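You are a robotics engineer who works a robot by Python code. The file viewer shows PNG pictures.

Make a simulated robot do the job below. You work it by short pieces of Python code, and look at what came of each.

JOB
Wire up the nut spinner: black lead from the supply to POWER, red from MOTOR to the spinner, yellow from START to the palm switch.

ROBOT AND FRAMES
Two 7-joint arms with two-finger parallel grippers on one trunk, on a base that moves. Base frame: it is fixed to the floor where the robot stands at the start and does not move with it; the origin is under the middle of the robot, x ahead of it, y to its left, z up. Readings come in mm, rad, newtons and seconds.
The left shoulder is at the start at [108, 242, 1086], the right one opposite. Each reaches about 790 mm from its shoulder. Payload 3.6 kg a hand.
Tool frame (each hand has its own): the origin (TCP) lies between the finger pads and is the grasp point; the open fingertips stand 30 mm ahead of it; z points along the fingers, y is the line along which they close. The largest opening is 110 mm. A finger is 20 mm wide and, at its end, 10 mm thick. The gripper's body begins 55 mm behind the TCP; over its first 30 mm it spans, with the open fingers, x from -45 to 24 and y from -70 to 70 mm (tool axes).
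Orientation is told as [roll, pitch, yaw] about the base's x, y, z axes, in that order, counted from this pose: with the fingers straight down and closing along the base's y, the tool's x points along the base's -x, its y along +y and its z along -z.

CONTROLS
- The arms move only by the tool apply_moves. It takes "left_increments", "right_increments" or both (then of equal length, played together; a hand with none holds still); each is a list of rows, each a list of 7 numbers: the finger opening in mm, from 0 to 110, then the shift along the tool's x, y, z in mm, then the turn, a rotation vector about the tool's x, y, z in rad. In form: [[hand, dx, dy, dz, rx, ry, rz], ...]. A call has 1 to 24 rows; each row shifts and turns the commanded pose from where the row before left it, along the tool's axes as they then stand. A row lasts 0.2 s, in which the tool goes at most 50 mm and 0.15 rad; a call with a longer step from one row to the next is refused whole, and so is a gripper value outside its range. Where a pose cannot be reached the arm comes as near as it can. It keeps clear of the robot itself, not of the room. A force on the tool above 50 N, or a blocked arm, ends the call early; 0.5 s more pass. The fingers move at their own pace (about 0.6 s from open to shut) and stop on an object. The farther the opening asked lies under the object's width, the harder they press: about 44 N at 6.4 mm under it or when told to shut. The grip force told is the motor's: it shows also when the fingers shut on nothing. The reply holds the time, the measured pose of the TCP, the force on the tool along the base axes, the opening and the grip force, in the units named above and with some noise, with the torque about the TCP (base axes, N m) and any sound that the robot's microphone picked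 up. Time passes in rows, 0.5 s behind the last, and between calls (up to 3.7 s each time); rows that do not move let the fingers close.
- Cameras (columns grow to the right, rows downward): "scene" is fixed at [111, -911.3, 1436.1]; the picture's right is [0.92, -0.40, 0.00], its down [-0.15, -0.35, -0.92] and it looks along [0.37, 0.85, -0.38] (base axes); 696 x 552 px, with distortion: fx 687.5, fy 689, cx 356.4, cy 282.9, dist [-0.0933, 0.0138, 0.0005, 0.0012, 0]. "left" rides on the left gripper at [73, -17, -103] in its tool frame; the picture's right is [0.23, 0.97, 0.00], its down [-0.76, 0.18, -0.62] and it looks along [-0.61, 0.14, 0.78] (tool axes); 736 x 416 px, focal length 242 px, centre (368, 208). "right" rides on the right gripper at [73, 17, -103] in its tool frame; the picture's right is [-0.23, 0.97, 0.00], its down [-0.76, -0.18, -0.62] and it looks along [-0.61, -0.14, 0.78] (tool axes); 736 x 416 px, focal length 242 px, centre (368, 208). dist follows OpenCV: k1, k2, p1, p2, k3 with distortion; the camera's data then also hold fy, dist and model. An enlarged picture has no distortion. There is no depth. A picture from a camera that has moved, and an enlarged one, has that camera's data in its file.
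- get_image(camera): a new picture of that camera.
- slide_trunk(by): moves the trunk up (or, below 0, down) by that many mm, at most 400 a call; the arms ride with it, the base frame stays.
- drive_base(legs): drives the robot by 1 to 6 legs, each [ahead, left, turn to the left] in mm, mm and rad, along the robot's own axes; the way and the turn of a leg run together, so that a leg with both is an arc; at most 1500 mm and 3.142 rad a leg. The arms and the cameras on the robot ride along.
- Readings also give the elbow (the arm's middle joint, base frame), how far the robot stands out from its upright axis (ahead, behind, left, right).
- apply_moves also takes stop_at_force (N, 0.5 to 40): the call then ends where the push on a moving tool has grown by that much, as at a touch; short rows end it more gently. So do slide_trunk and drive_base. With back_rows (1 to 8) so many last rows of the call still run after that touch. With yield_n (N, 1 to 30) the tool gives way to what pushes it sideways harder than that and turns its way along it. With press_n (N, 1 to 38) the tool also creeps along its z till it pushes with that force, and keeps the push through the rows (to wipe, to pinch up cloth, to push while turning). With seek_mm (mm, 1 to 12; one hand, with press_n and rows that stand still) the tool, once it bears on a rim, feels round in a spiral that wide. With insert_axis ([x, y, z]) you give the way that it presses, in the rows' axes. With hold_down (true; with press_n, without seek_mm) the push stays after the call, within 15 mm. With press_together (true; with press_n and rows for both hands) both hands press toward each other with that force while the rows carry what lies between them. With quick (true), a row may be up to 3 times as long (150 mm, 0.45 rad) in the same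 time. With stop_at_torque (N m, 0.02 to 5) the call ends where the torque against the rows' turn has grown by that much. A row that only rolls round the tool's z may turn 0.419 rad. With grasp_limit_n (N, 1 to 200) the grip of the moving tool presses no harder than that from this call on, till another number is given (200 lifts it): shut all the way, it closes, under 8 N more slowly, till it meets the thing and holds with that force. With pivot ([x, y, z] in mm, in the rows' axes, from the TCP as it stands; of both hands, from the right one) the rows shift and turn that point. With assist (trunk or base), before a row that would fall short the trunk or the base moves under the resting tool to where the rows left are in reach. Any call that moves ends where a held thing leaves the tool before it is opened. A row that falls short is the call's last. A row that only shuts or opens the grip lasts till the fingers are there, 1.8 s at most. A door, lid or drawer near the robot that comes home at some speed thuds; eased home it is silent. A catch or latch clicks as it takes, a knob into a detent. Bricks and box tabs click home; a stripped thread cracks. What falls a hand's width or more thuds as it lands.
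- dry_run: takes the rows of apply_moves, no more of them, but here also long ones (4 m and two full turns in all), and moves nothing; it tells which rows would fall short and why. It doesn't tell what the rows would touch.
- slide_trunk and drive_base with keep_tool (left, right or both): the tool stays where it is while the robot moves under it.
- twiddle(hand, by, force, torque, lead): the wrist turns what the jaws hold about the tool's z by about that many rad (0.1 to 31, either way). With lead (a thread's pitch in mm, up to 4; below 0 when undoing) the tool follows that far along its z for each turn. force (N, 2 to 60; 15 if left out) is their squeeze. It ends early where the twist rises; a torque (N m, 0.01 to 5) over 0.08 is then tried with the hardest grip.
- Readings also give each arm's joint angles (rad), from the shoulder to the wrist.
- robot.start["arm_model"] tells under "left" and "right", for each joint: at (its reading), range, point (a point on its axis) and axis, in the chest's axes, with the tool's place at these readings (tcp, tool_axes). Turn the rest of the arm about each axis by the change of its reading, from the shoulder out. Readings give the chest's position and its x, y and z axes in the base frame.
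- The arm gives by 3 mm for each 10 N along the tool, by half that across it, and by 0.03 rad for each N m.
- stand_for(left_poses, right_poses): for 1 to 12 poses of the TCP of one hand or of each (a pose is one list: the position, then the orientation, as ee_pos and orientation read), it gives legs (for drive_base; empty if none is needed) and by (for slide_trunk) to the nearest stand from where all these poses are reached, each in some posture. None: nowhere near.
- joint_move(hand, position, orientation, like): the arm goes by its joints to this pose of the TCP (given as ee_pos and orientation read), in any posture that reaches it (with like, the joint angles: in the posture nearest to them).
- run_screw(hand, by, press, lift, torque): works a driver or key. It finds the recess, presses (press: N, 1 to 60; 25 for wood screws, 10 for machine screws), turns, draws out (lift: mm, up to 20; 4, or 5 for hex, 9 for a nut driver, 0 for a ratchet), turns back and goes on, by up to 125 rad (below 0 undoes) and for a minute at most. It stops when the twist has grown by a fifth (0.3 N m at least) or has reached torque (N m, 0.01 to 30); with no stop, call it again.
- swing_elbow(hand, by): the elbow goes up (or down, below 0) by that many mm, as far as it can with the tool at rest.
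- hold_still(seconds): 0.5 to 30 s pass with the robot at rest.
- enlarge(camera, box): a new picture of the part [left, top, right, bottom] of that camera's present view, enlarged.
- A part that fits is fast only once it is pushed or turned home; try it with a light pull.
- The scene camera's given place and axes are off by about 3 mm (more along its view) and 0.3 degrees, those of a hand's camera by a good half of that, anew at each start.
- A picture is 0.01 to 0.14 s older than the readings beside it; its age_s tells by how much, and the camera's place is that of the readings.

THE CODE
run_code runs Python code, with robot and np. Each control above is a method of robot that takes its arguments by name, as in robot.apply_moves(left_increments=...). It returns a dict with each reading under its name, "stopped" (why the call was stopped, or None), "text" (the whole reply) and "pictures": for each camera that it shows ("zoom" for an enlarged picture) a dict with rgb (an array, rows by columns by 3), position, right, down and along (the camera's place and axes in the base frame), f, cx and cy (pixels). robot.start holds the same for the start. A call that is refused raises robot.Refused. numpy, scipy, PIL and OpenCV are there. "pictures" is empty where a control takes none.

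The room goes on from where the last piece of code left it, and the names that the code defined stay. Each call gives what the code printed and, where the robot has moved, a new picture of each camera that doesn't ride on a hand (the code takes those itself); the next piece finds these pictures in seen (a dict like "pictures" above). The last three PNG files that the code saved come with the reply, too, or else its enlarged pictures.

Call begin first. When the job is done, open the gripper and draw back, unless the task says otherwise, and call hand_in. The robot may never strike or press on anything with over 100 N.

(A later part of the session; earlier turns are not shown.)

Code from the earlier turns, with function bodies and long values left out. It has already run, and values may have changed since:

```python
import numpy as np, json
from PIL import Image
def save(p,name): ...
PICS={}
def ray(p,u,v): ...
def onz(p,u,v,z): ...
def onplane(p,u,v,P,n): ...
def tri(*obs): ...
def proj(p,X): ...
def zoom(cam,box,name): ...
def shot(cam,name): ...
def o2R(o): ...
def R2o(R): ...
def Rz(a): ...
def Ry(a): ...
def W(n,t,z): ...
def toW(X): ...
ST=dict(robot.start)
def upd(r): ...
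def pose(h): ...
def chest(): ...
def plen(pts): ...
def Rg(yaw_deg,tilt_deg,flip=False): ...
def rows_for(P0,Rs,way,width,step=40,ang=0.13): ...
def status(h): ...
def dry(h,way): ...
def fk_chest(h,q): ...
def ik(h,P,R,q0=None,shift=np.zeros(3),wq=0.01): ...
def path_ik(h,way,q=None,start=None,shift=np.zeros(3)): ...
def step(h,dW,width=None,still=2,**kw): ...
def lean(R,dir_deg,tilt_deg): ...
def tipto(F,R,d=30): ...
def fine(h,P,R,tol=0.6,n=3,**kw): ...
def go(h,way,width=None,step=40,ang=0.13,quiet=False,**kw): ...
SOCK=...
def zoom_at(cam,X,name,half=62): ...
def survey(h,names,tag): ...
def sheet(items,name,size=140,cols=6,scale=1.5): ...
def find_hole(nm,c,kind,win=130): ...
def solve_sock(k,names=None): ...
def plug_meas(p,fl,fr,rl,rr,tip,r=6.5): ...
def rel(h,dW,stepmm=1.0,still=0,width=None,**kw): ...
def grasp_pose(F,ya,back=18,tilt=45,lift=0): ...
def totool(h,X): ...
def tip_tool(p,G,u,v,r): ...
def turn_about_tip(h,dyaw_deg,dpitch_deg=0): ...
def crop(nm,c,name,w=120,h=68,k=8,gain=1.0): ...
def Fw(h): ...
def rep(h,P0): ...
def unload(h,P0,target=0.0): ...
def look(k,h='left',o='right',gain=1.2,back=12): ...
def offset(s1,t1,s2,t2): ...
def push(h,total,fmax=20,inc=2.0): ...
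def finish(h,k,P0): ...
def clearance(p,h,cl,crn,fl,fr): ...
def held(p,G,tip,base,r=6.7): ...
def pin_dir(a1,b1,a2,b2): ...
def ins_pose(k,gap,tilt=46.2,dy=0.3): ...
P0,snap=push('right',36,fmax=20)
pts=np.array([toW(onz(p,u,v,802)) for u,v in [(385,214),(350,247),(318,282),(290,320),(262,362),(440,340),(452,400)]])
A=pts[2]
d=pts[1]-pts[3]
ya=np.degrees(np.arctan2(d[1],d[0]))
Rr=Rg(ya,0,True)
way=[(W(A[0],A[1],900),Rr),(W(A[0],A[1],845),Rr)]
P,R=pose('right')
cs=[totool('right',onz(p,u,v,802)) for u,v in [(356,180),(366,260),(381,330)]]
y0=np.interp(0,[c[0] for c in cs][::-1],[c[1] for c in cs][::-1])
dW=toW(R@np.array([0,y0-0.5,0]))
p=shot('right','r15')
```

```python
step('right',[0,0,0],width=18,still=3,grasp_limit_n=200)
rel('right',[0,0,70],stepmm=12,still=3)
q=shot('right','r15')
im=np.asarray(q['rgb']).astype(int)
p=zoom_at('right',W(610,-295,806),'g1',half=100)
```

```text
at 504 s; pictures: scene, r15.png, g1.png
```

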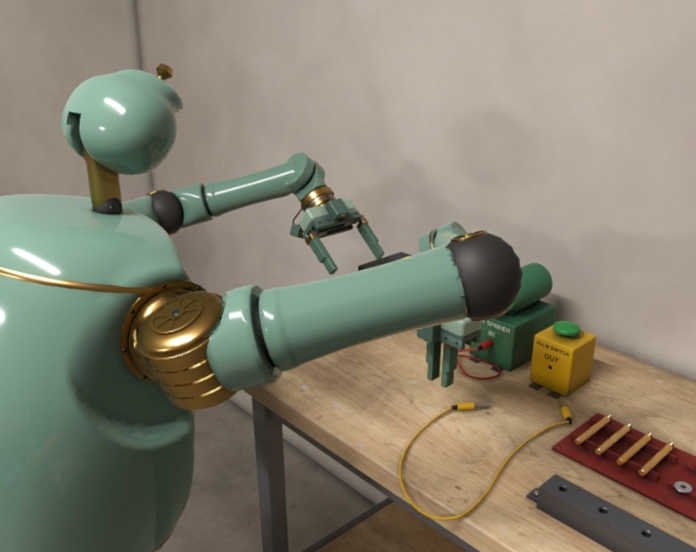

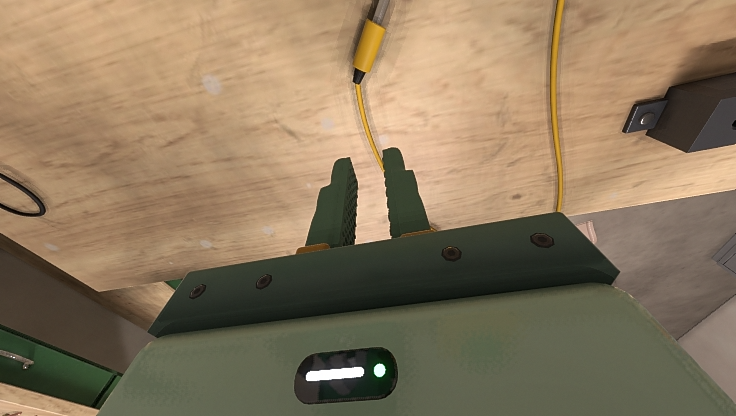

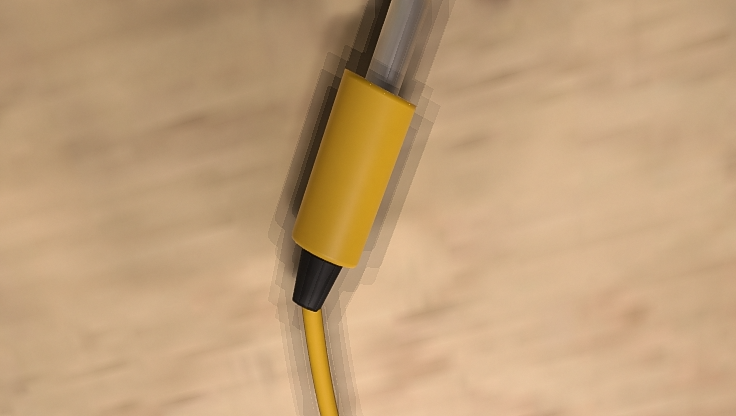

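```python
p=PICS['g1']
F,ya=plug_meas(p,(345,68),(416,105),(292,239),(357,268),(406,0),r=7)
P,R=grasp_pose(F,ya,back=20,lift=36)
way=[(P+[0,0,30],R),(P,R)]
path_ik('right',way+[(P-[0,0,36],R),(W(620,-150,920),Rg(0,46,True)),(W(690,-49,866),Rg(0,46,True)),(W(742,-49,866),Rg(0,46,True))]); dry('right',way+[(P-[0,0,36],R)])
go('right',way,width=32,step=20,ang=0.1)
upd(robot.hold_still(seconds=0.5))
p=zoom('right',[270,110,470,223],'g1')
```

```text
front [ 623.8 -301.2  806.5] rear [ 600.8 -285.2  806.5] tip [ 634.2 -307.8  806.5] dia 13.7 13.6 len 28.0 pin 12.3 yaw -34.9 -34.1
   [ 595. -282.  894.] [ 2.24  0.51 -2.3   2.   -2.64  1.61  1.72] 0.4
   [ 595. -282.  864.] [ 2.19  0.48 -2.34  1.97 -2.68  1.57  1.8 ] 0.5
   [ 595. -282.  828.] [ 2.11  0.44 -2.38  1.93 -2.73  1.54  1.87] 0.6
   [ 620. -150.  920.] [ 2.25  0.37 -2.21  1.94 -2.6   1.23  1.53] 0.5
   [690. -49. 866.] [ 2.02  0.01 -2.17  1.37 -2.48  1.12  1.43] 0.2
   [742. -49. 866.] [ 1.91 -0.03 -2.09  1.07 -2.39  1.04  1.21] 0.1
every row is in reach
right W=[ 597.3 -285.4  863.4] o=[-0.005  0.789  2.877] w=32.4 g=0.0 F=[-1.   1.3 -0.1] q=[2.161, 0.529, -2.272, 1.984, -2.737, 1.642, 1.728] err [ 1.8 -3.2 -0.4] 0.005
at 507 s; pictures: scene, g1.png
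```

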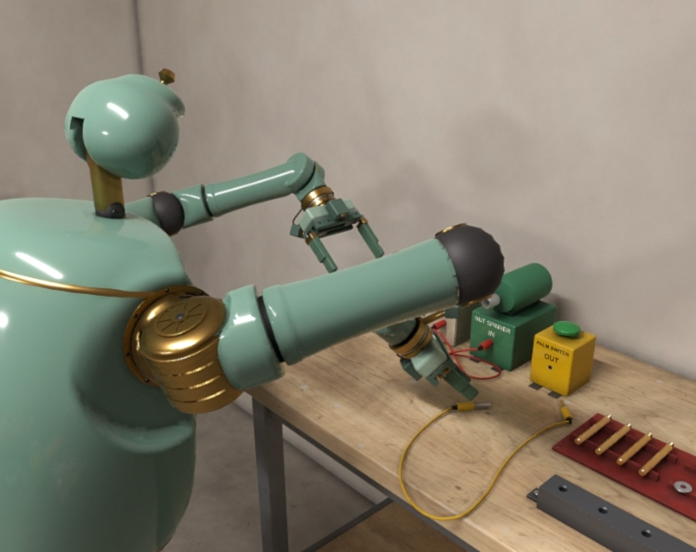

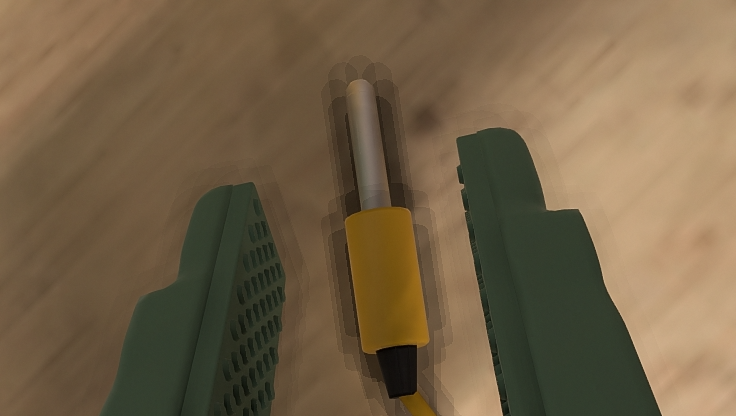

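```python
p=PICS['g1']
F,ya=plug_meas(p,(345,217),(411,210),(362,351),(429,344),(359,79),r=7)
P,R=grasp_pose(F,ya,back=19.5,lift=18)
go('right',[(P,R)],width=23,step=8); fine('right',P,R,tol=1.0)
rel('right',[0,0,-22],stop_at_force=2.5); print(status('right'))
p=zoom('right',[290,80,450,190],'g2')
```

```text
front [ 623.9 -301.8  806.5] rear [ 600.9 -284.9  806.5] tip [ 648.1 -319.1  806.5] dia 14.0 13.9 len 28.5 pin 29.8 yaw -36.2 -35.9
right W=[ 597.6 -281.7  846.9] o=[-0.001  0.786  2.844] w=23.3 g=0.0 F=[-0.6  0.4 -0.3] q=[2.115, 0.499, -2.272, 1.95, -2.747, 1.662, 1.761] err [1.  0.4 1.1] 0.002
right W=[ 597.3 -282.   846. ] o=[-0.001  0.786  2.844] w=23.3 g=0.0 F=[-0.  -0.7  0.7] q=[2.114, 0.499, -2.274, 1.953, -2.751, 1.662, 1.763] err [0.6 0.  0.2]
["stopped in row 20 (right hand): the force on the tool changed by as much as was asked; the commanded pose now lies on the row's line, as far along as the tool got"]
right W=[ 597.5 -282.1  829.5] o=[-0.002  0.788  2.844] w=23.1 g=0.0 F=[1.4 0.3 2.4] q=[2.07, 0.489, -2.283, 1.932, -2.784, 1.653, 1.789]
at 513 s; pictures: scene, g2.png
```

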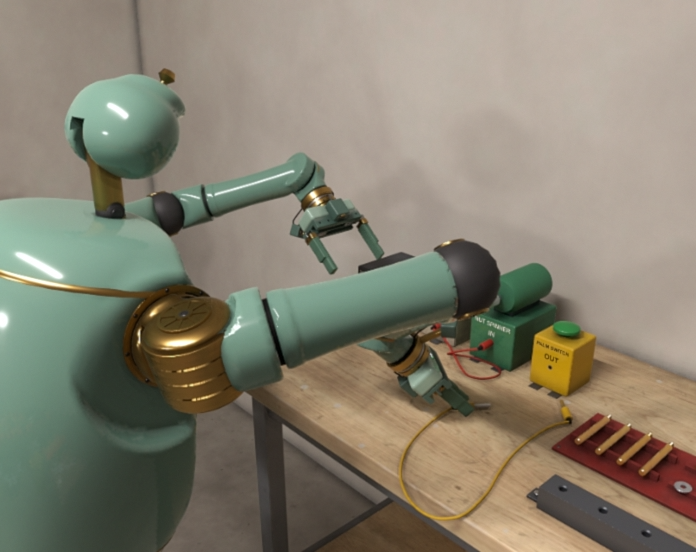

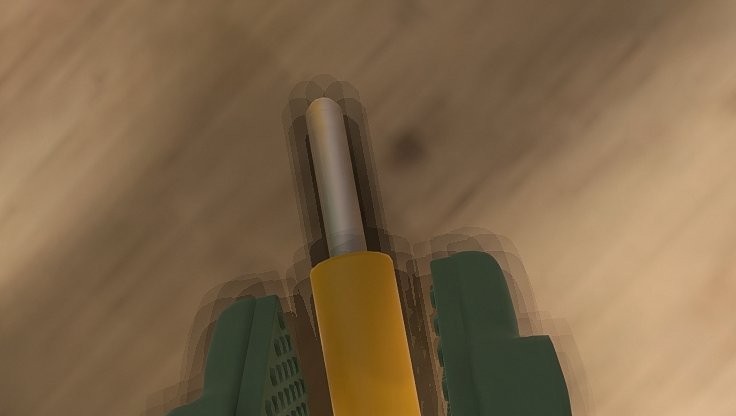

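```python
cl=clearance(PICS['g2'],'right',(276,295),(431,261),(311,268),(393,256))
rel('right',[0,0,0.8],stepmm=3,still=1)
step('right',[0,0,0],width=16,still=1,grasp_limit_n=200)
step('right',[0,0,0],width=0,still=3,grasp_limit_n=40); print(status('right'))
upd(robot.hold_still(seconds=0.5))
p=zoom('right',[290,80,450,190],'g3'); G3=pose('right')
rel('right',[0,0,36],stepmm=4,still=2); print(status('right'))
go('left',[(W(625,170,1010),Rg(-90,48))])
go('right',[(W(610,-200,875),Rg(-15,46,True)),(W(630,-60,875),Rg(0,46,True))],step=8,ang=0.05)
p=zoom('right',[290,80,450,190],'g4')
p=shot('right','r16')
```

```text
corner [ 9.09   0.948 30.   ] front [ 7.581  0.382 39.239] clear 5.5
right W=[ 597.7 -282.7  828.9] o=[0.001 0.783 2.846] w=12.3 g=44.0 F=[-0.5  0.7 -0.6] q=[2.072, 0.49, -2.279, 1.932, -2.779, 1.653, 1.784]
right W=[ 596.7 -279.9  863.2] o=[0.001 0.783 2.846] w=12.3 g=43.8 F=[-0.  -0.7 -0.5] q=[2.152, 0.511, -2.251, 1.972, -2.721, 1.686, 1.723]
left W=[ 626.4  169.7 1011.9] o=[ 0.    -0.84  -1.237] w=109.8 g=0.1 F=[ 0.6 -0.   1.3] q=[1.656, 0.836, -1.087, 1.318, 2.665, -1.784, -0.492] err [ 1.4 -0.3  1.9] 0.003
right W=[629.3 -61.2 874.2] o=[ 0.002  0.801 -2.808] w=12.3 g=44.1 F=[ 0.2 -0.4  0.9] q=[2.049, 0.127, -2.075, 1.696, -2.665, 1.37, 1.478] err [-0.7 -1.2 -0.8] 0.002
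at 526 s; pictures: scene, g3.png, g4.png, r16.png
```

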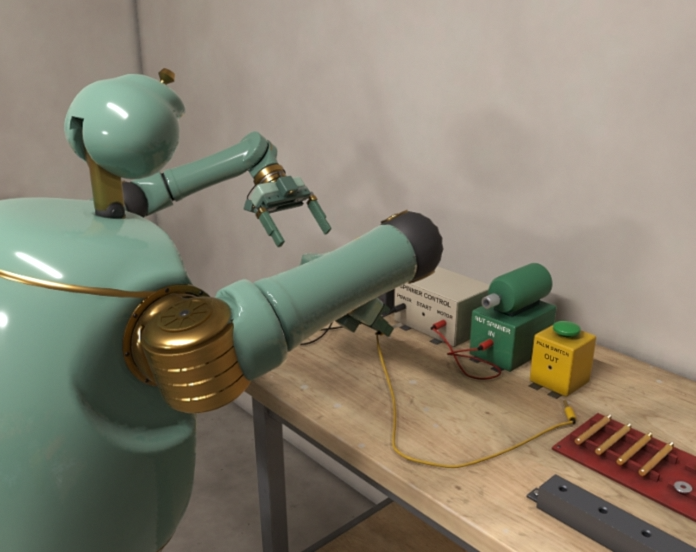

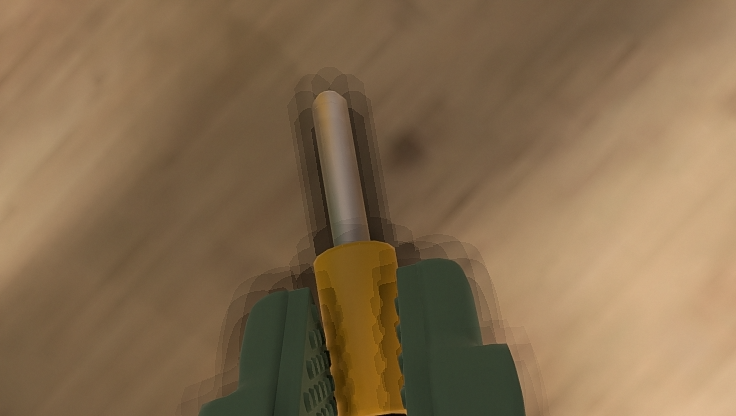

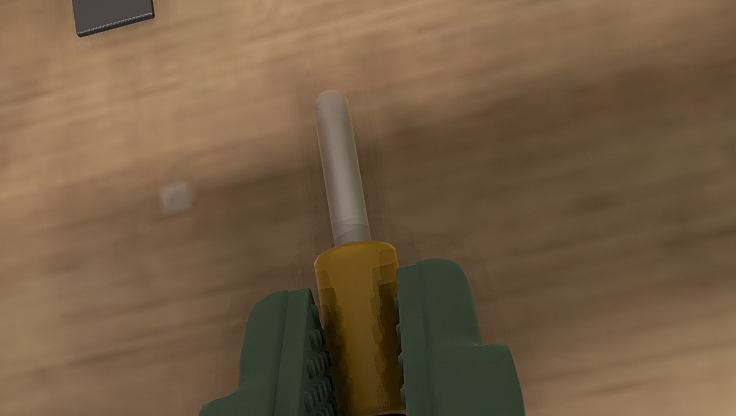

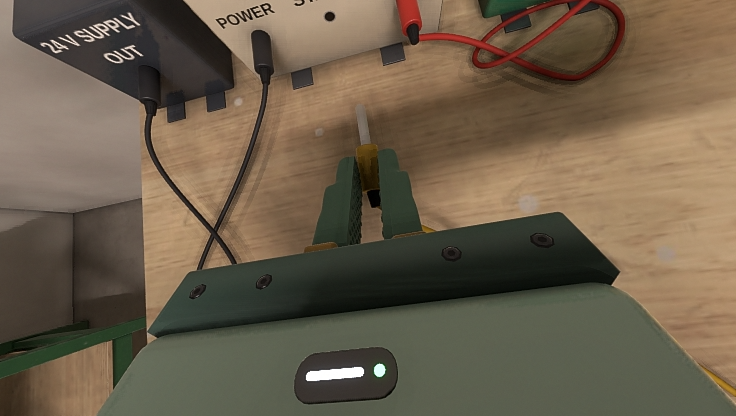

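```python
TIP,AX=held(PICS['g3'],G3,(329,90),(352,244))
SOCK['start']=W(774.0,-50.5,844)
P,R=ins_pose('start',25,tilt=45.6)
go('right',[(P,R)],step=8,ang=0.05)
P,R=ins_pose('start',7,tilt=45.6)
go('right',[(P,R)],step=6); fine('right',P,R,tol=0.8)
def look(k,h='right',o='left',gain=1.2,back=18):
    upd(robot.hold_still(seconds=0.5))
    p=zoom(h,[310,80,434,150],'i1')
    p=zoom_at(o,SOCK[k]+W(-15,0,0),'i2',half=62)
    return crop('i2',proj(p,SOCK[k]+W(-back,0,0)),'crop.png',w=160,h=90,k=6,gain=gain)
cr=look('start',gain=1.4,back=15)
```

```text
tip [28.114  0.895 59.865] axis [0.709 0.019 0.705] yaw in hand 1.1
right W=[686.3 -50.  864.3] o=[ 0.004  0.797 -2.798] w=12.3 g=44.1 F=[ 0.7 -0.   0.3] q=[1.962, 0.07, -2.04, 1.414, -2.587, 1.237, 1.332] err [-0.3  0.2 -1.5] 0.003
right W=[706.2 -50.9 866.3] o=[ 0.004  0.799 -2.797] w=12.3 g=44.1 F=[ 0.3  0.3 -0.3] q=[1.939, 0.054, -2.025, 1.316, -2.55, 1.192, 1.272] err [ 1.6 -0.7  0.5] 0.004
right W=[706.4 -50.1 864.8] o=[-0.005  0.801 -2.802] w=12.3 g=44.2 F=[-1.5  0.4  0.3] q=[1.936, 0.061, -2.021, 1.325, -2.559, 1.187, 1.281] err [ 1.8  0.2 -1. ]
crop.png origin 301 168 scale 6
at 531 s; pictures: scene, i1.png, i2.png, crop.png
```

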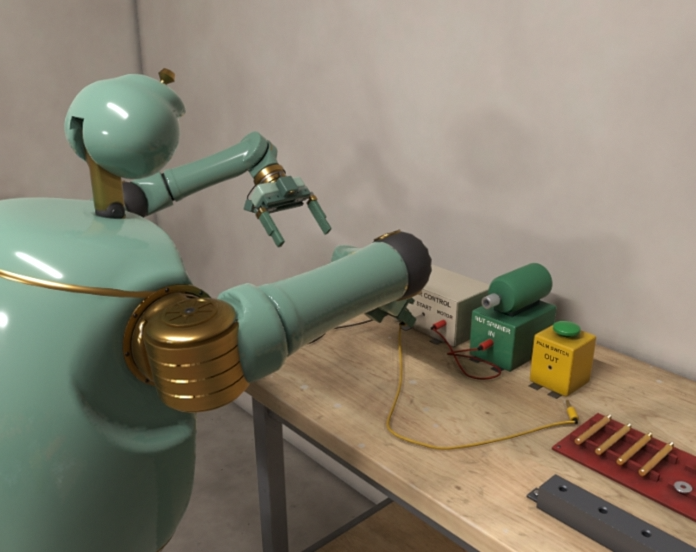

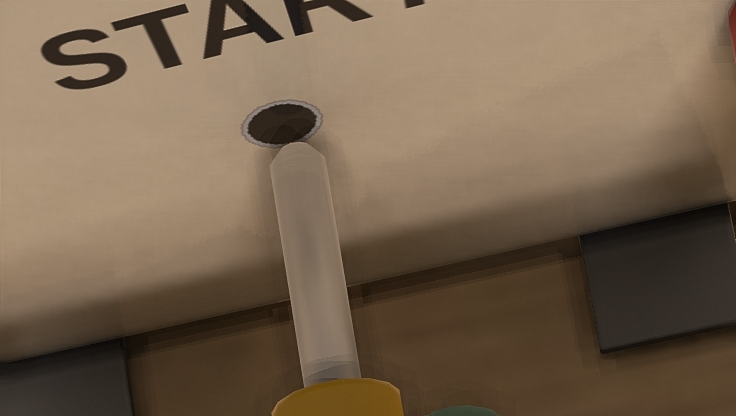

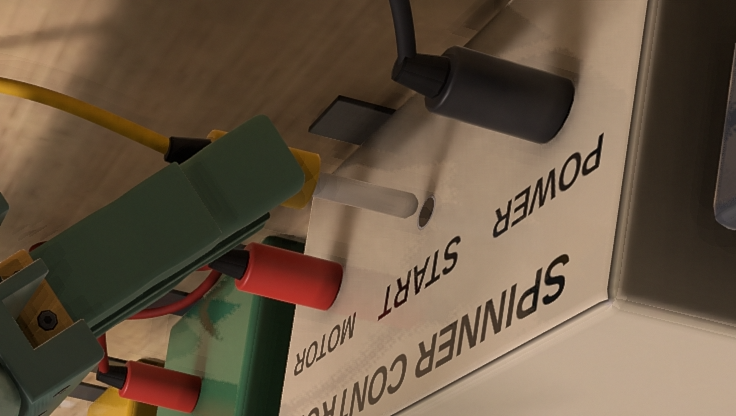

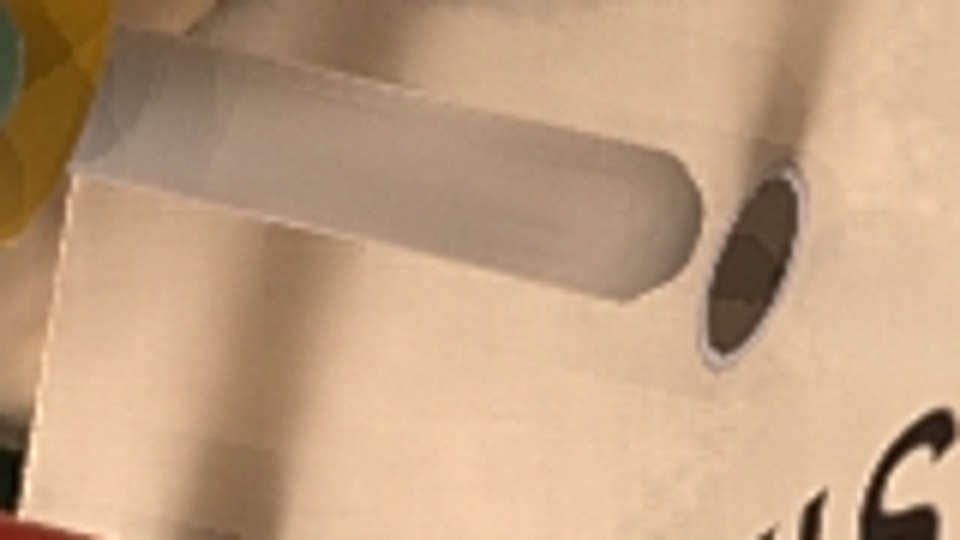

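```python
d=offset((282.5,124),(295.5,142),cr(752,266),cr(699,240))
v=pin_dir((298.5,168),(331,375),cr(600,218),cr(200,123))
rel('right',[0,d[1],d[2]],stepmm=2,still=2)
cr=look('start',gain=1.4,back=15)
```

```text
sock [772.  -49.3 842.1] [1.56, 1.56] tip [770.1 -50.4 841. ] [1.71, 1.71] diff [1.97 1.02 1.06]
pin yaw,pitch 0.2 -0.6
crop.png origin 301 168 scale 6
at 533 s; pictures: scene, i1.png, i2.png, crop.png
```

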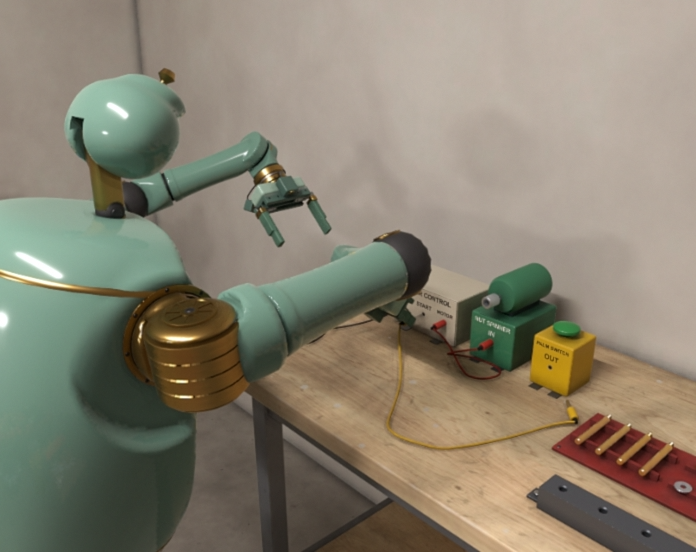

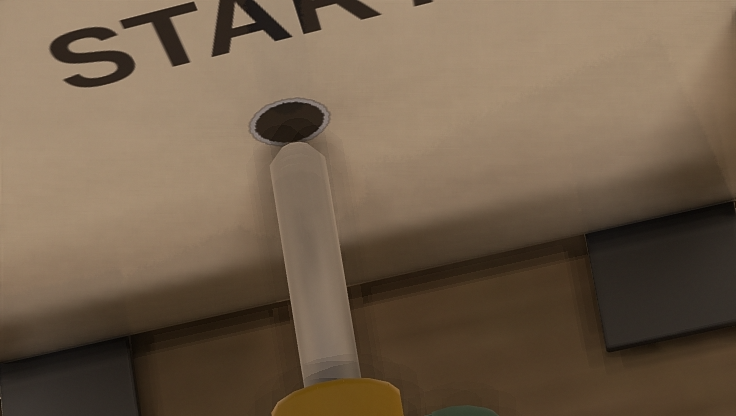

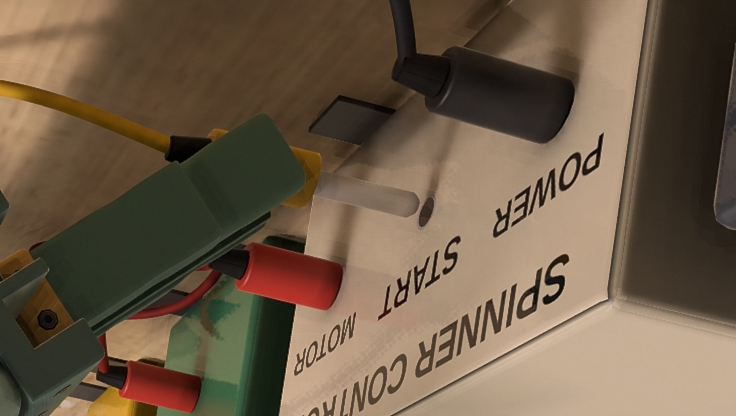

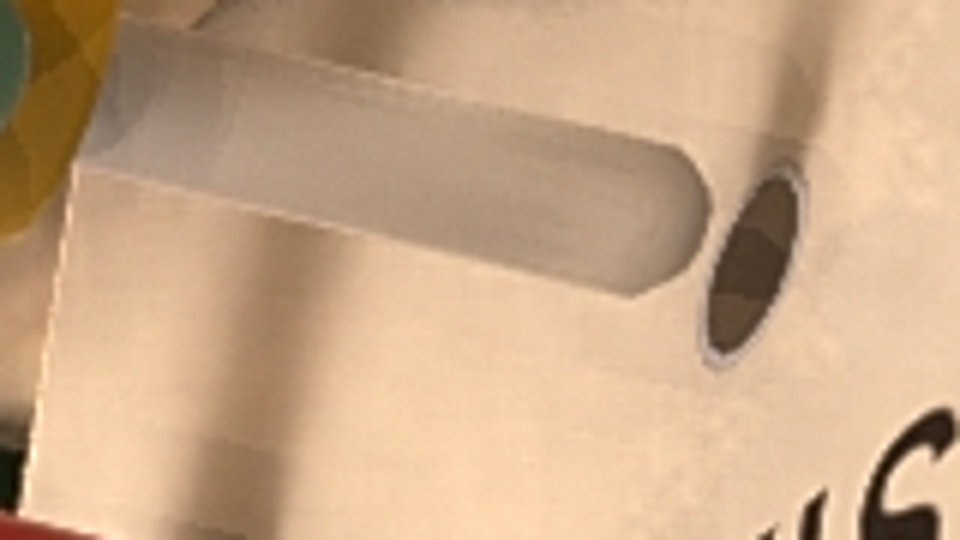

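```python
d=offset((289.5,122),(295.5,142),cr(752,266),cr(707,234))
rel('right',[0.3,d[1]*0.8,d[2]*0.8],stepmm=2,still=1)
P0,snap=push('right',36,fmax=20)
cr=look('start',gain=1.4,back=15)
```

```text
sock [771.9 -49.1 842.3] [1.53, 1.53] tip [769.9 -49.3 841.3] [1.67, 1.67] diff [2.03 0.23 0.99]
  d [3.  1.2 3.5] F [ 0.2 -0.1 -0.1]
  d [ 4.4 -0.8  2.6] F [ 0.   0.  -0.2]
  d [ 7.4 -1.7  2.8] F [ 0.4 -1.3 -1.4]
  d [7.8 0.  0.6] F [-0.9 -1.6 -1.4]
  d [10.7 -0.8  0.7] F [-1.5 -0.6 -2.6]
  d [12.8 -0.9  1.4] F [-0.5 -1.  -1.9]
  d [13.5 -0.3  1.6] F [-2.8 -2.2 -2.9]
  d [14.2 -0.5  1.2] F [-4.1 -1.4 -1.3]
  d [17.2 -0.7  1.6] F [-3.4  0.2 -1.3]
  d [18.6 -0.3  1.7] F [-3.8 -1.2 -0.6]
  d [20.5 -0.7  0.8] F [-5.  -0.8 -0.9]
  d [23.3 -0.7  1.1] F [-7.3 -2.1 -0.4]
  d [22.6 -0.2  1.5] F [-11.1  -3.3  -0.7]
  d [23.  -0.3  1.5] F [-11.4  -3.5  -0.6]
  d [25.3 -1.3  2. ] F [-12.5  -2.1  -1.7]
  d [28.2 -0.1  1.6] F [-11.7  -2.4  -1.8]
  d [28.1 -0.9  1.6] F [-12.4  -0.2  -1.3]
  d [31.2  0.5  1.2] F [-11.1  -2.4  -1.5]
['heard: snap']
  d [32.3 -0.7  1.7] F [-11.6   0.3  -2. ]
  d [33.1  1.   1.5] F [-15.5  -1.6  -2.2]
  d [33.2  0.9  1.5] F [-21.5  -2.3   0. ]
crop.png origin 287 171 scale 6
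at 559 s; pictures: scene, i1.png, i2.png, crop.png
```

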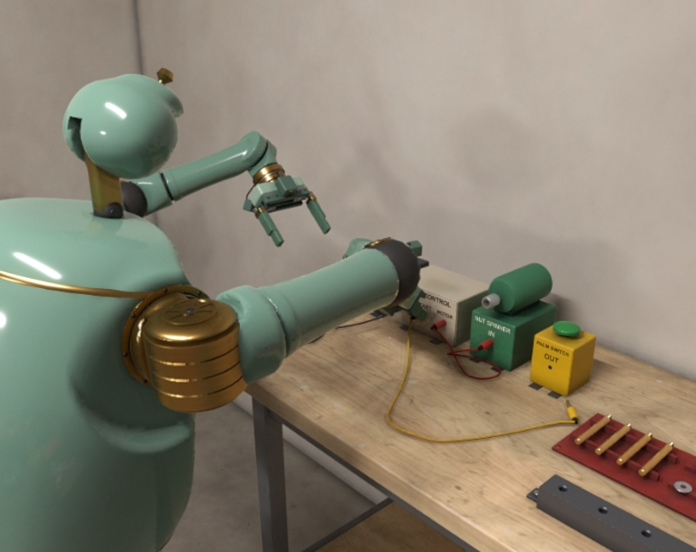

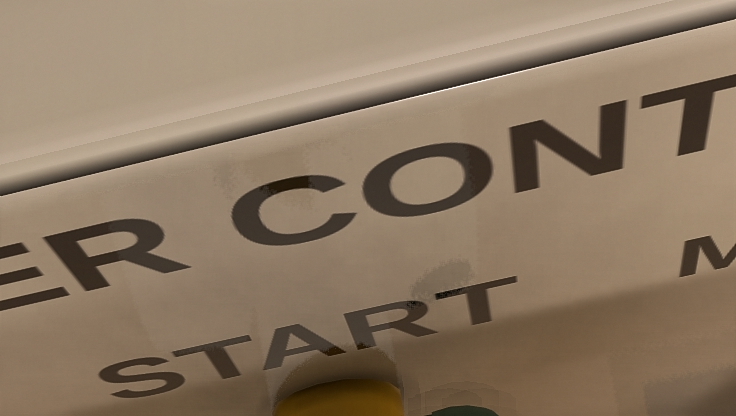

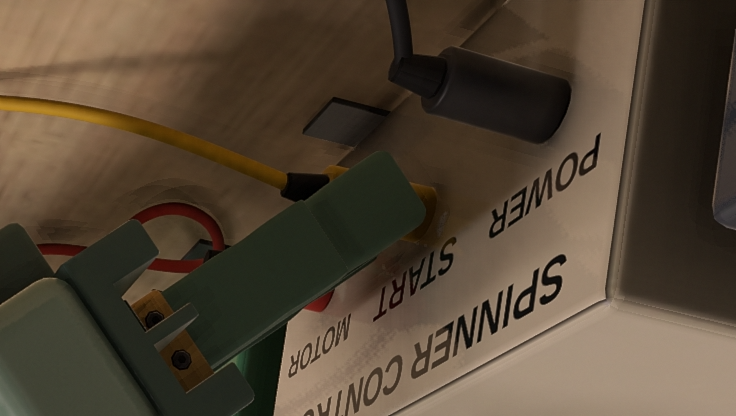

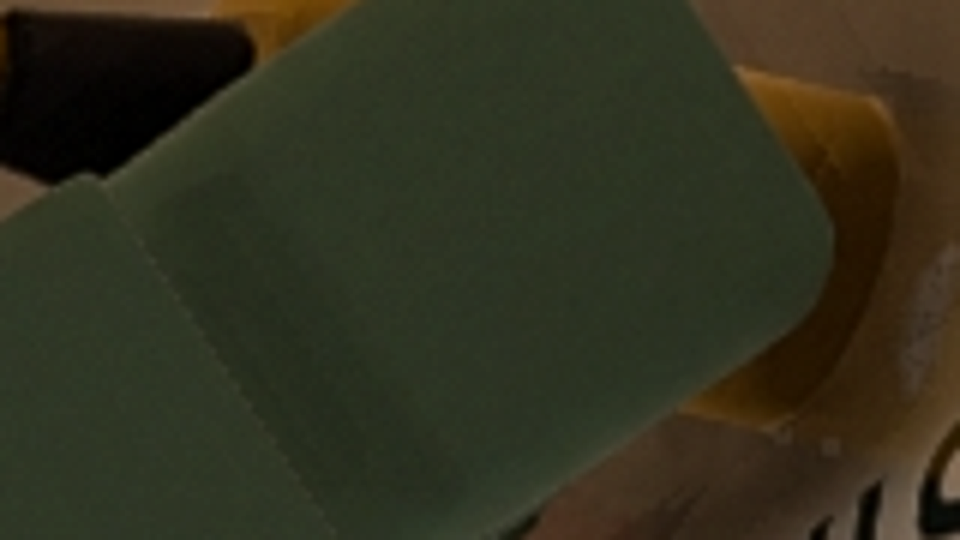

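```python
finish('right','start',P0)
cr=look('start',gain=1.4,back=15)
go('right',[(W(650,-70,950),Rg(0,42,True)),(W(600,-300,970),Rg(0,28,True)),(W(640,-420,940),Rg(0,22,True))],width=90,step=25)
upd(robot.hold_still(seconds=0.5))
p=shot('right','r14')
p=zoom_at('right',W(690,-440,806),'g1',half=130)
Image.open('i2.png').save('i2.png')
```

```text
d [33.2  0.8  1.4] F [-13.8  -0.4  -1.8]
  d [33.6 -0.6  1.2] F [-2.8  1.6 -1.1]
  d [33.5 -0.6  1.1] F [-2.5  2.7  0.4]
  d [33.6 -0.8  1.2] F [-0.4  3.3 -1.4]
pull
  d [33.5 -0.8  1. ] F [2.2 3.5 1.1]
relax
  d [33.5 -0.6  1. ] F [-0.2  2.5  1.1]
  d [33.5 -0.5  0.9] F [0.1 2.5 2.5]
  d [33.5 -0.6  1.2] F [-2.3  1.4 -0.4]
tip when seated [800.422 -48.798 845.332]
crop.png origin 283 161 scale 6
right W=[ 639.8 -418.5  941.3] o=[ 0.002  0.383 -2.812] w=89.8 g=0.0 F=[ 0.4 -0.1 -0.5] q=[2.234, 0.979, -2.066, 1.604, -1.93, 1.297, 0.25] err [-0.2  1.5  1.3] 0.004
at 575 s; pictures: scene, r14.png, g1.png, i2.png
```

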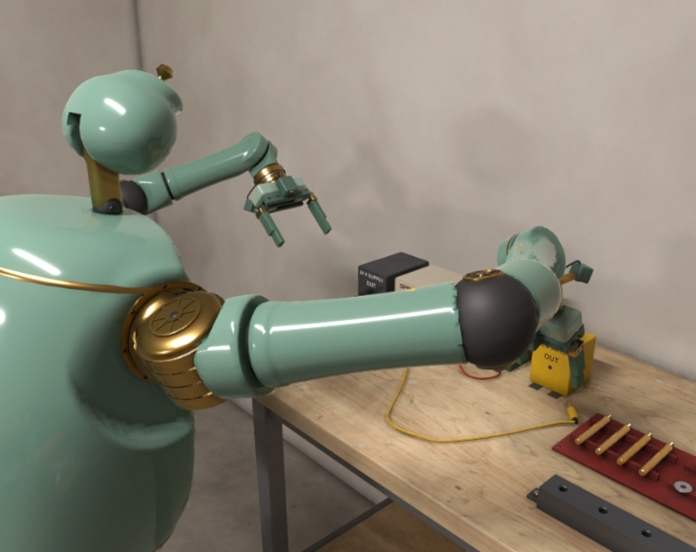

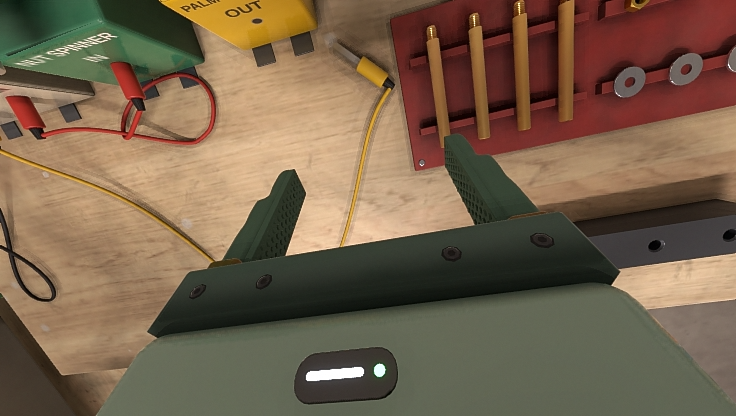

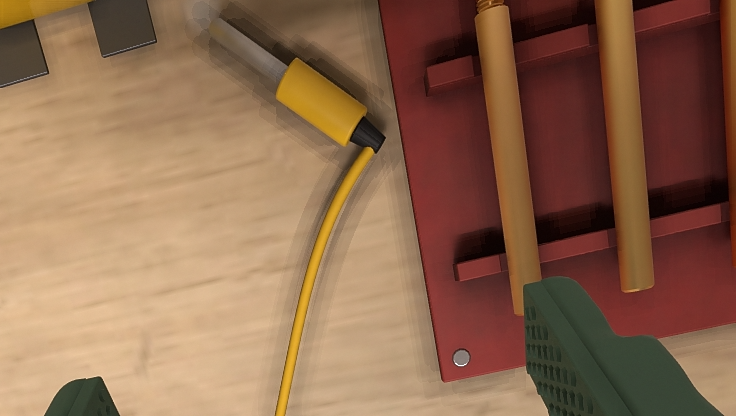

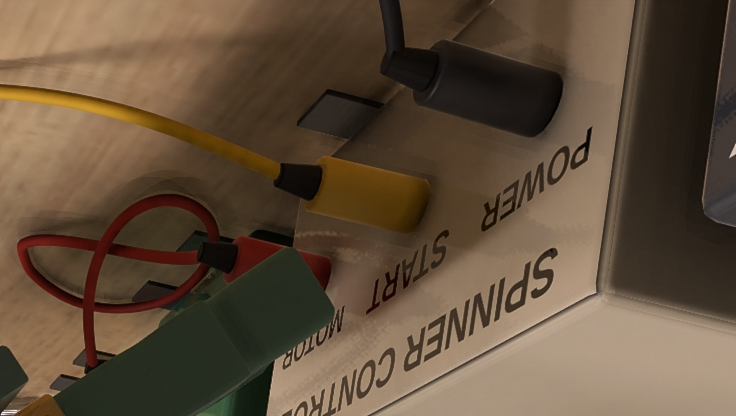

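```python
p=PICS['g1']
pts=np.array([toW(onz(p,u,v,802)) for u,v in [(370,151),(331,215),(317,255),(306,295),(281,415)]]); print(pts.round(1))
A=pts[2]; d=pts[1]-pts[3]; ya=np.degrees(np.arctan2(d[1],d[0])); print(ya)
Rr=Rg(ya,0,True)
way=[(W(A[0],A[1],900),Rr),(W(A[0],A[1],845),Rr)]
dry('right',way)
go('right',way[:1],width=16,step=20,grasp_limit_n=200)
go('right',way[1:],step=15); fine('right',W(A[0],A[1],842),Rr,tol=1.5)
p=zoom('right',[270,80,470,193],'g2')
```

```text
[[ 708.2 -444.6  802. ]
 [ 691.  -427.2  802. ]
 [ 678.9 -419.5  802. ]
 [ 666.1 -412.6  802. ]
 [ 624.3 -393.5  802. ]]
-30.418895047906236
every row is in reach
right W=[ 679.7 -422.2  897.8] o=[-0.004 -0.003  2.938] w=16.6 g=0.1 F=[0.7 0.5 0.8] q=[2.03, 0.597, -2.079, 0.881, -1.681, 1.663, 0.227] err [ 0.8 -2.7 -2.2] 0.007
right W=[ 677.5 -417.3  846.5] o=[-0.003 -0.001  2.941] w=16.6 g=0.1 F=[ 0.4  1.1 -0.5] q=[1.925, 0.592, -2.053, 0.881, -1.679, 1.555, 0.288] err [-1.4  2.2  1.5] 0.004
right W=[ 679.2 -418.6  841.4] o=[ 0.005 -0.004  2.951] w=16.6 g=0.0 F=[ 0.3 -0.2  0.2] q=[1.911, 0.579, -2.056, 0.852, -1.677, 1.557, 0.262] err [ 0.3  0.9 -0.6]
at 578 s; pictures: scene, g2.png
```

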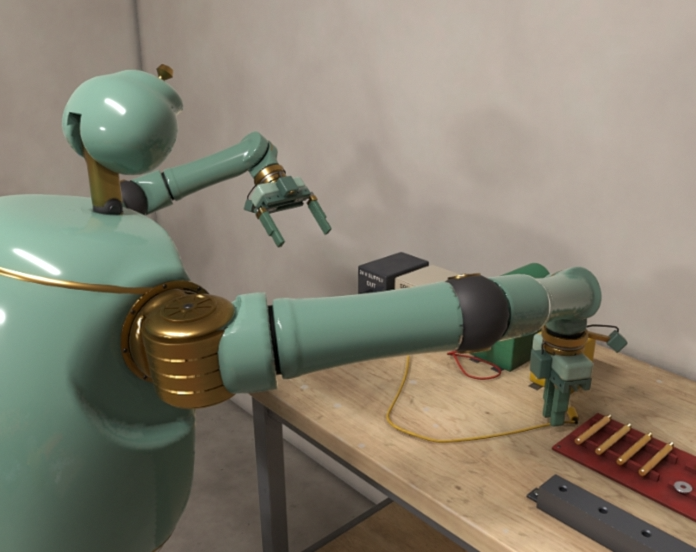

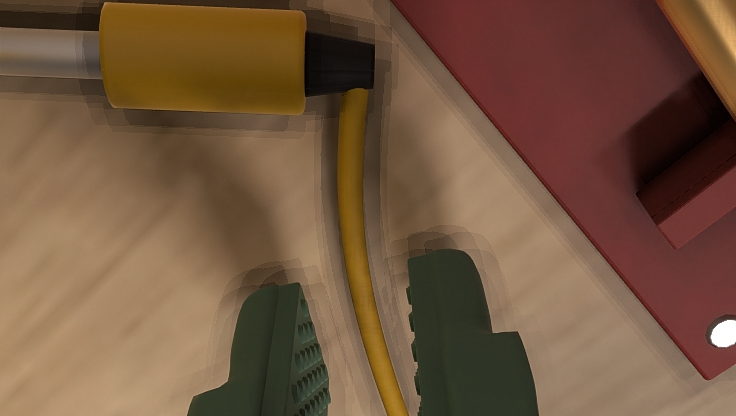

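```python
rel('right',[0,0,-17],stop_at_force=2.5); print(status('right'))
step('right',[0,0,0.4])
step('right',[0,0,0],width=0,still=4,grasp_limit_n=15); print(status('right'))
if 1.5<ST['right_width']<5:
    go('right',[(W(660,-400,836),Rg(-30,0,True)),(W(630,-362,836),Rg(-15,0,True)),(W(565,-355,833),Rg(0,0,True))],step=6,ang=0.06)
    step('right',[0,0,0],width=18,still=3,grasp_limit_n=200)
    go('right',[(W(565,-355,880),Rg(0,0,True)),(W(590,-355,910),Rg(0,20,True))],step=12,width=18)
    step('right',[0,0,0],width=60,still=4)
p=shot('right','r15')
p=zoom_at('right',W(625,-365,806),'g1',half=100)
```

```text
["stopped in row 14 (right hand): the force on the tool changed by as much as was asked; the commanded pose now lies on the row's line, as far along as the tool got"]
right W=[ 680.3 -420.2  830.1] o=[0.004 0.    2.95 ] w=16.6 g=0.3 F=[1.4 0.5 1.6] q=[1.885, 0.574, -2.049, 0.836, -1.676, 1.534, 0.262]
right W=[ 679.8 -420.   830.6] o=[0.    0.004 2.951] w=3.7 g=15.3 F=[-0.  -0.7  0. ] q=[1.888, 0.583, -2.046, 0.852, -1.677, 1.527, 0.272]
right W=[ 563.1 -354.   832.8] o=[-0.002 -0.005 -2.813] w=3.7 g=15.7 F=[-0.5 -0.7  0. ] q=[2.042, 0.855, -2.094, 1.665, -1.855, 1.429, 0.332] err [-1.9  1.  -0.2] 0.006
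right W=[ 591.7 -355.7  910.5] o=[-0.002  0.349 -2.81 ] w=18.7 g=0.0 F=[ 0.7 -0.1  0.9] q=[2.196, 0.97, -2.061, 1.859, -2.061, 1.316, 0.534] err [ 1.7 -0.7  0.5] 0.002
at 595 s; pictures: scene, r15.png, g1.png
```

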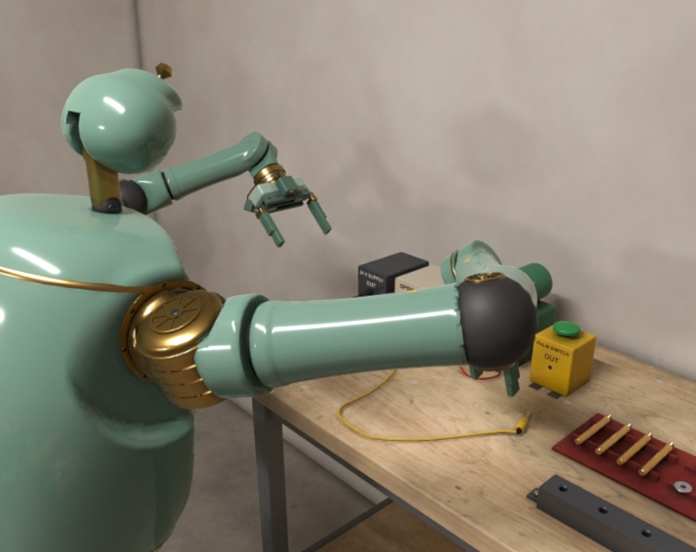

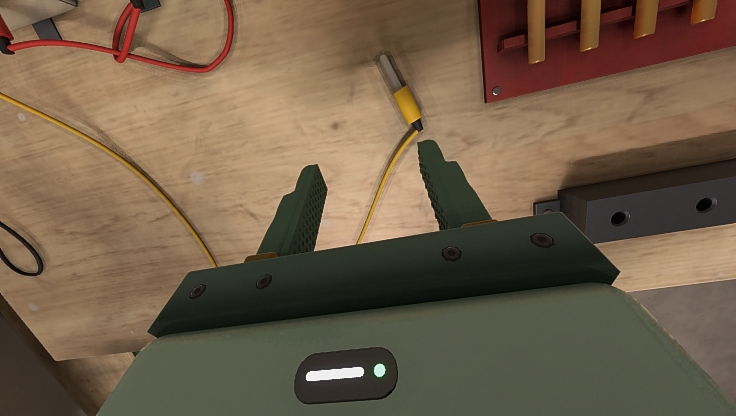

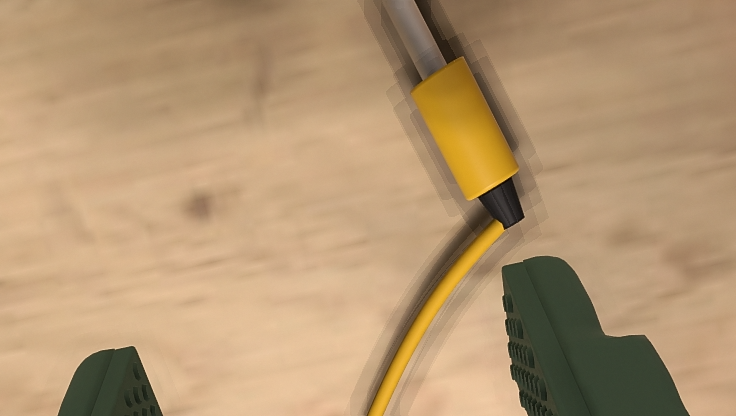

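```python
p=PICS['g1']
F,ya=plug_meas(p,(411,92),(463,56),(469,200),(519,170),(397,0),r=7)
P,R=grasp_pose(F,ya,back=20,lift=36)
way=[(P+[0,0,25],R),(P,R)]
path_ik('right',way+[(P-[0,0,36],R),(W(690,-350,866),Rg(0,46,True)),(W(742,-350,866),Rg(0,46,True))]); dry('right',way+[(P-[0,0,36],R)])
go('right',way,width=32,step=20,ang=0.1)
wl=[(W(620,-70,1030),Rg(-90,45))]; dry('left',wl); go('left',wl)
upd(robot.hold_still(seconds=0.5))
p=zoom_at('left',W(560,-430,850),'wide',half=130)
p=zoom('right',[270,110,470,223],'g1')
```

```text
front [ 649.8 -386.1  806.5] rear [ 623.5 -395.   806.5] tip [ 666.6 -380.1  806.5] dia 13.6 13.0 len 27.8 pin 17.8 yaw 18.7 19.1
   [ 618. -397.  889.] [ 1.84  1.26 -1.8   1.89 -2.18  0.74  0.31] 0.0
   [ 618. -397.  864.] [ 1.73  1.25 -1.76  1.87 -2.23  0.69  0.35] 0.1
   [ 618. -397.  828.] [ 1.6   1.22 -1.71  1.83 -2.31  0.62  0.41] 0.1
   [ 690. -350.  866.] [ 1.87  0.9  -1.92  1.69 -2.61  0.93  0.97] 0.4
   [ 742. -350.  866.] [ 1.87  0.75 -1.95  1.43 -2.43  0.8   0.89] 0.2
every row is in reach
right W=[ 616.5 -398.3  864. ] o=[ 0.     0.785 -2.48 ] w=31.7 g=0.0 F=[0.8 0.4 0.3] q=[1.932, 1.232, -2.005, 1.874, -2.224, 0.611, 0.442] err [-1.1 -1.   0.2] 0.004
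every row is in reach
left W=[ 618.8  -71.1 1031.7] o=[-0.003 -0.786 -1.241] w=109.8 g=0.1 F=[0.6 1.1 0.2] q=[1.772, 0.354, -1.225, 1.312, 2.323, -1.464, -0.222] err [-1.2 -1.1  1.7] 0.005
at 599 s; pictures: scene, wide.png, g1.png
```

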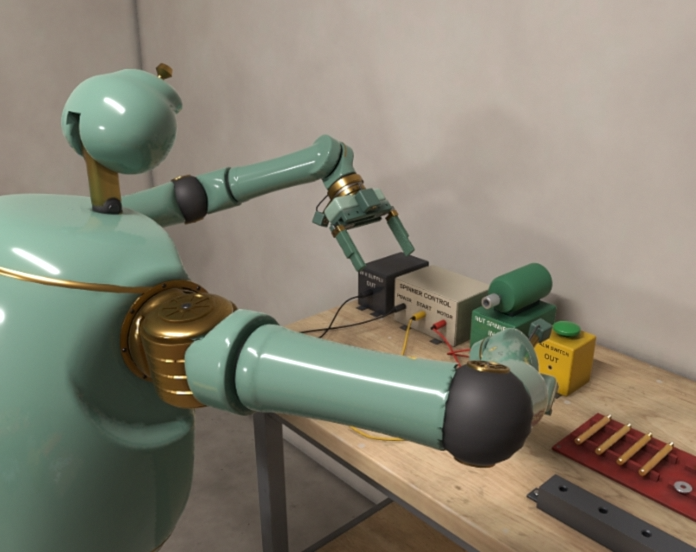

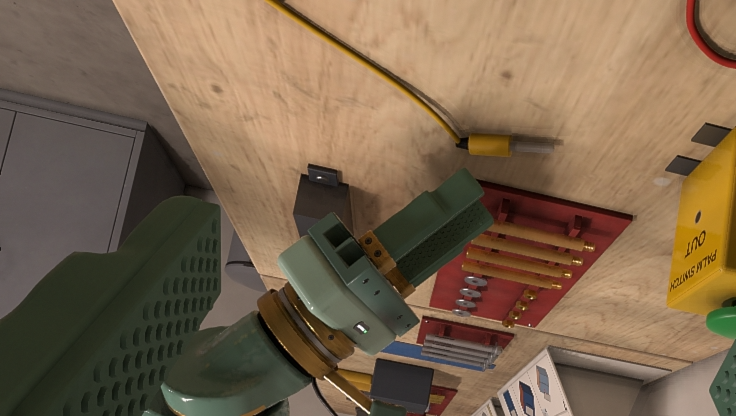

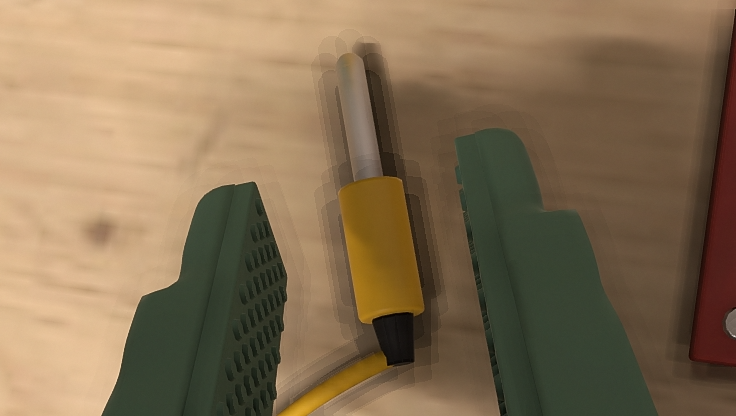

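```python
print(ST['right_elbow'])
p=PICS['g1']
F,ya=plug_meas(p,(338,189),(402,179),(359,321),(424,311),(348,53),r=7)
P,R=grasp_pose(F,ya,back=19,lift=18)
go('right',[(P,R)],width=23,step=8); fine('right',P,R,tol=1.0)
rel('right',[0,0,-22],stop_at_force=2.5); print(status('right'))
p=zoom('right',[290,80,450,190],'g2')
```

```text
[427.6, -466.4, 1091.8]
front [ 650.3 -386.6  806.5] rear [ 623.2 -395.7  806.5] tip [ 678.2 -377.1  806.5] dia 13.7 13.7 len 28.6 pin 29.5 yaw 18.6 18.7
right W=[ 621.1 -395.4  846. ] o=[ 0.     0.783 -2.479] w=22.6 g=0.2 F=[0.1 0.1 1. ] q=[1.878, 1.201, -1.993, 1.845, -2.271, 0.578, 0.497] err [2.2 1.8 0.2] 0.005
right W=[ 620.7 -397.2  846.4] o=[-0.002  0.783 -2.481] w=22.6 g=0.1 F=[ 0.3 -0.2 -0.2] q=[1.876, 1.204, -1.991, 1.843, -2.265, 0.576, 0.49] err [1.8 0.  0.6]
["stopped in row 21 (right hand): the force on the tool changed by as much as was asked; the commanded pose now lies on the row's line, as far along as the tool got"]
right W=[ 619.9 -398.   828.8] o=[ 0.     0.787 -2.481] w=22.6 g=0.1 F=[-0.3  0.4  0.5] q=[1.869, 1.19, -2.03, 1.827, -2.314, 0.531, 0.56]
at 606 s; pictures: scene, g2.png
```

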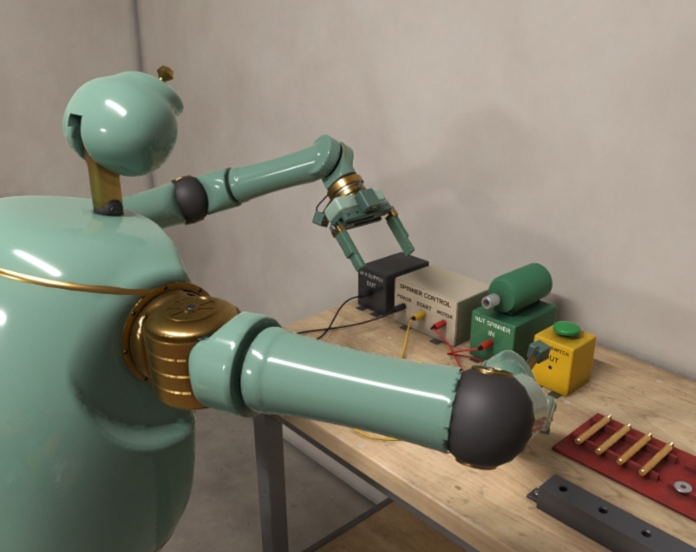

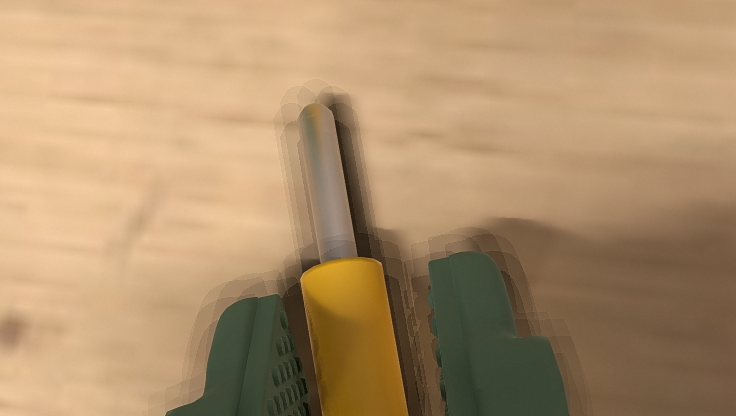

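```python
cl=clearance(PICS['g2'],'right',(278,295),(429,262),(301,274),(383,262))
a=np.radians(ya)
rel('right',[-1.5*np.sin(a),1.5*np.cos(a),0.5],stepmm=3,still=1)
step('right',[0,0,0],width=16,still=1,grasp_limit_n=200)
step('right',[0,0,0],width=0,still=3,grasp_limit_n=40); print(status('right'))
upd(robot.hold_still(seconds=0.5))
p=zoom('right',[290,80,450,190],'g3'); G3=pose('right')
rel('right',[0,0,36],stepmm=4,still=2); print(status('right'))
TIP=np.array([28.0,2.0,60.2])
SOCK['palm']=W(773.0,-350.8,844)
P,R=ins_pose('palm',40,tilt=45.6)
go('right',[(P,R)],step=8,ang=0.05)
P,R=ins_pose('palm',9,tilt=45.6)
go('right',[(P,R)],step=6)
cr=look('palm',gain=1.2,back=15)
```

```text
corner [ 9.253  0.307 30.   ] front [ 7.311 -2.071 38.922] clear 4.9
right W=[ 620.3 -396.6  828.9] o=[ 0.     0.786 -2.48 ] w=12.9 g=43.7 F=[0.2 0.5 0.2] q=[1.871, 1.192, -2.026, 1.834, -2.318, 0.536, 0.56]
right W=[ 618.  -395.5  864.9] o=[ 0.     0.786 -2.48 ] w=12.9 g=43.4 F=[0.4 0.5 0. ] q=[1.955, 1.222, -2.011, 1.878, -2.222, 0.625, 0.449]
right W=[ 671.9 -349.1  867.6] o=[-0.001  0.799 -2.8  ] w=12.9 g=43.7 F=[ 0.5 -0.1 -1.2] q=[1.894, 0.949, -1.932, 1.796, -2.648, 0.969, 0.988] err [1.5 0.4 1.5] 0.003
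right W=[ 700.8 -350.5  864.7] o=[-0.001  0.796 -2.799] w=12.9 g=44.0 F=[-0.2  0.1 -0.1] q=[1.869, 0.88, -1.909, 1.653, -2.566, 0.909, 0.93] err [-0.5 -1.  -1.4] 0.001
crop.png origin 289 169 scale 6
at 615 s; pictures: scene, i1.png, i2.png, crop.png
```

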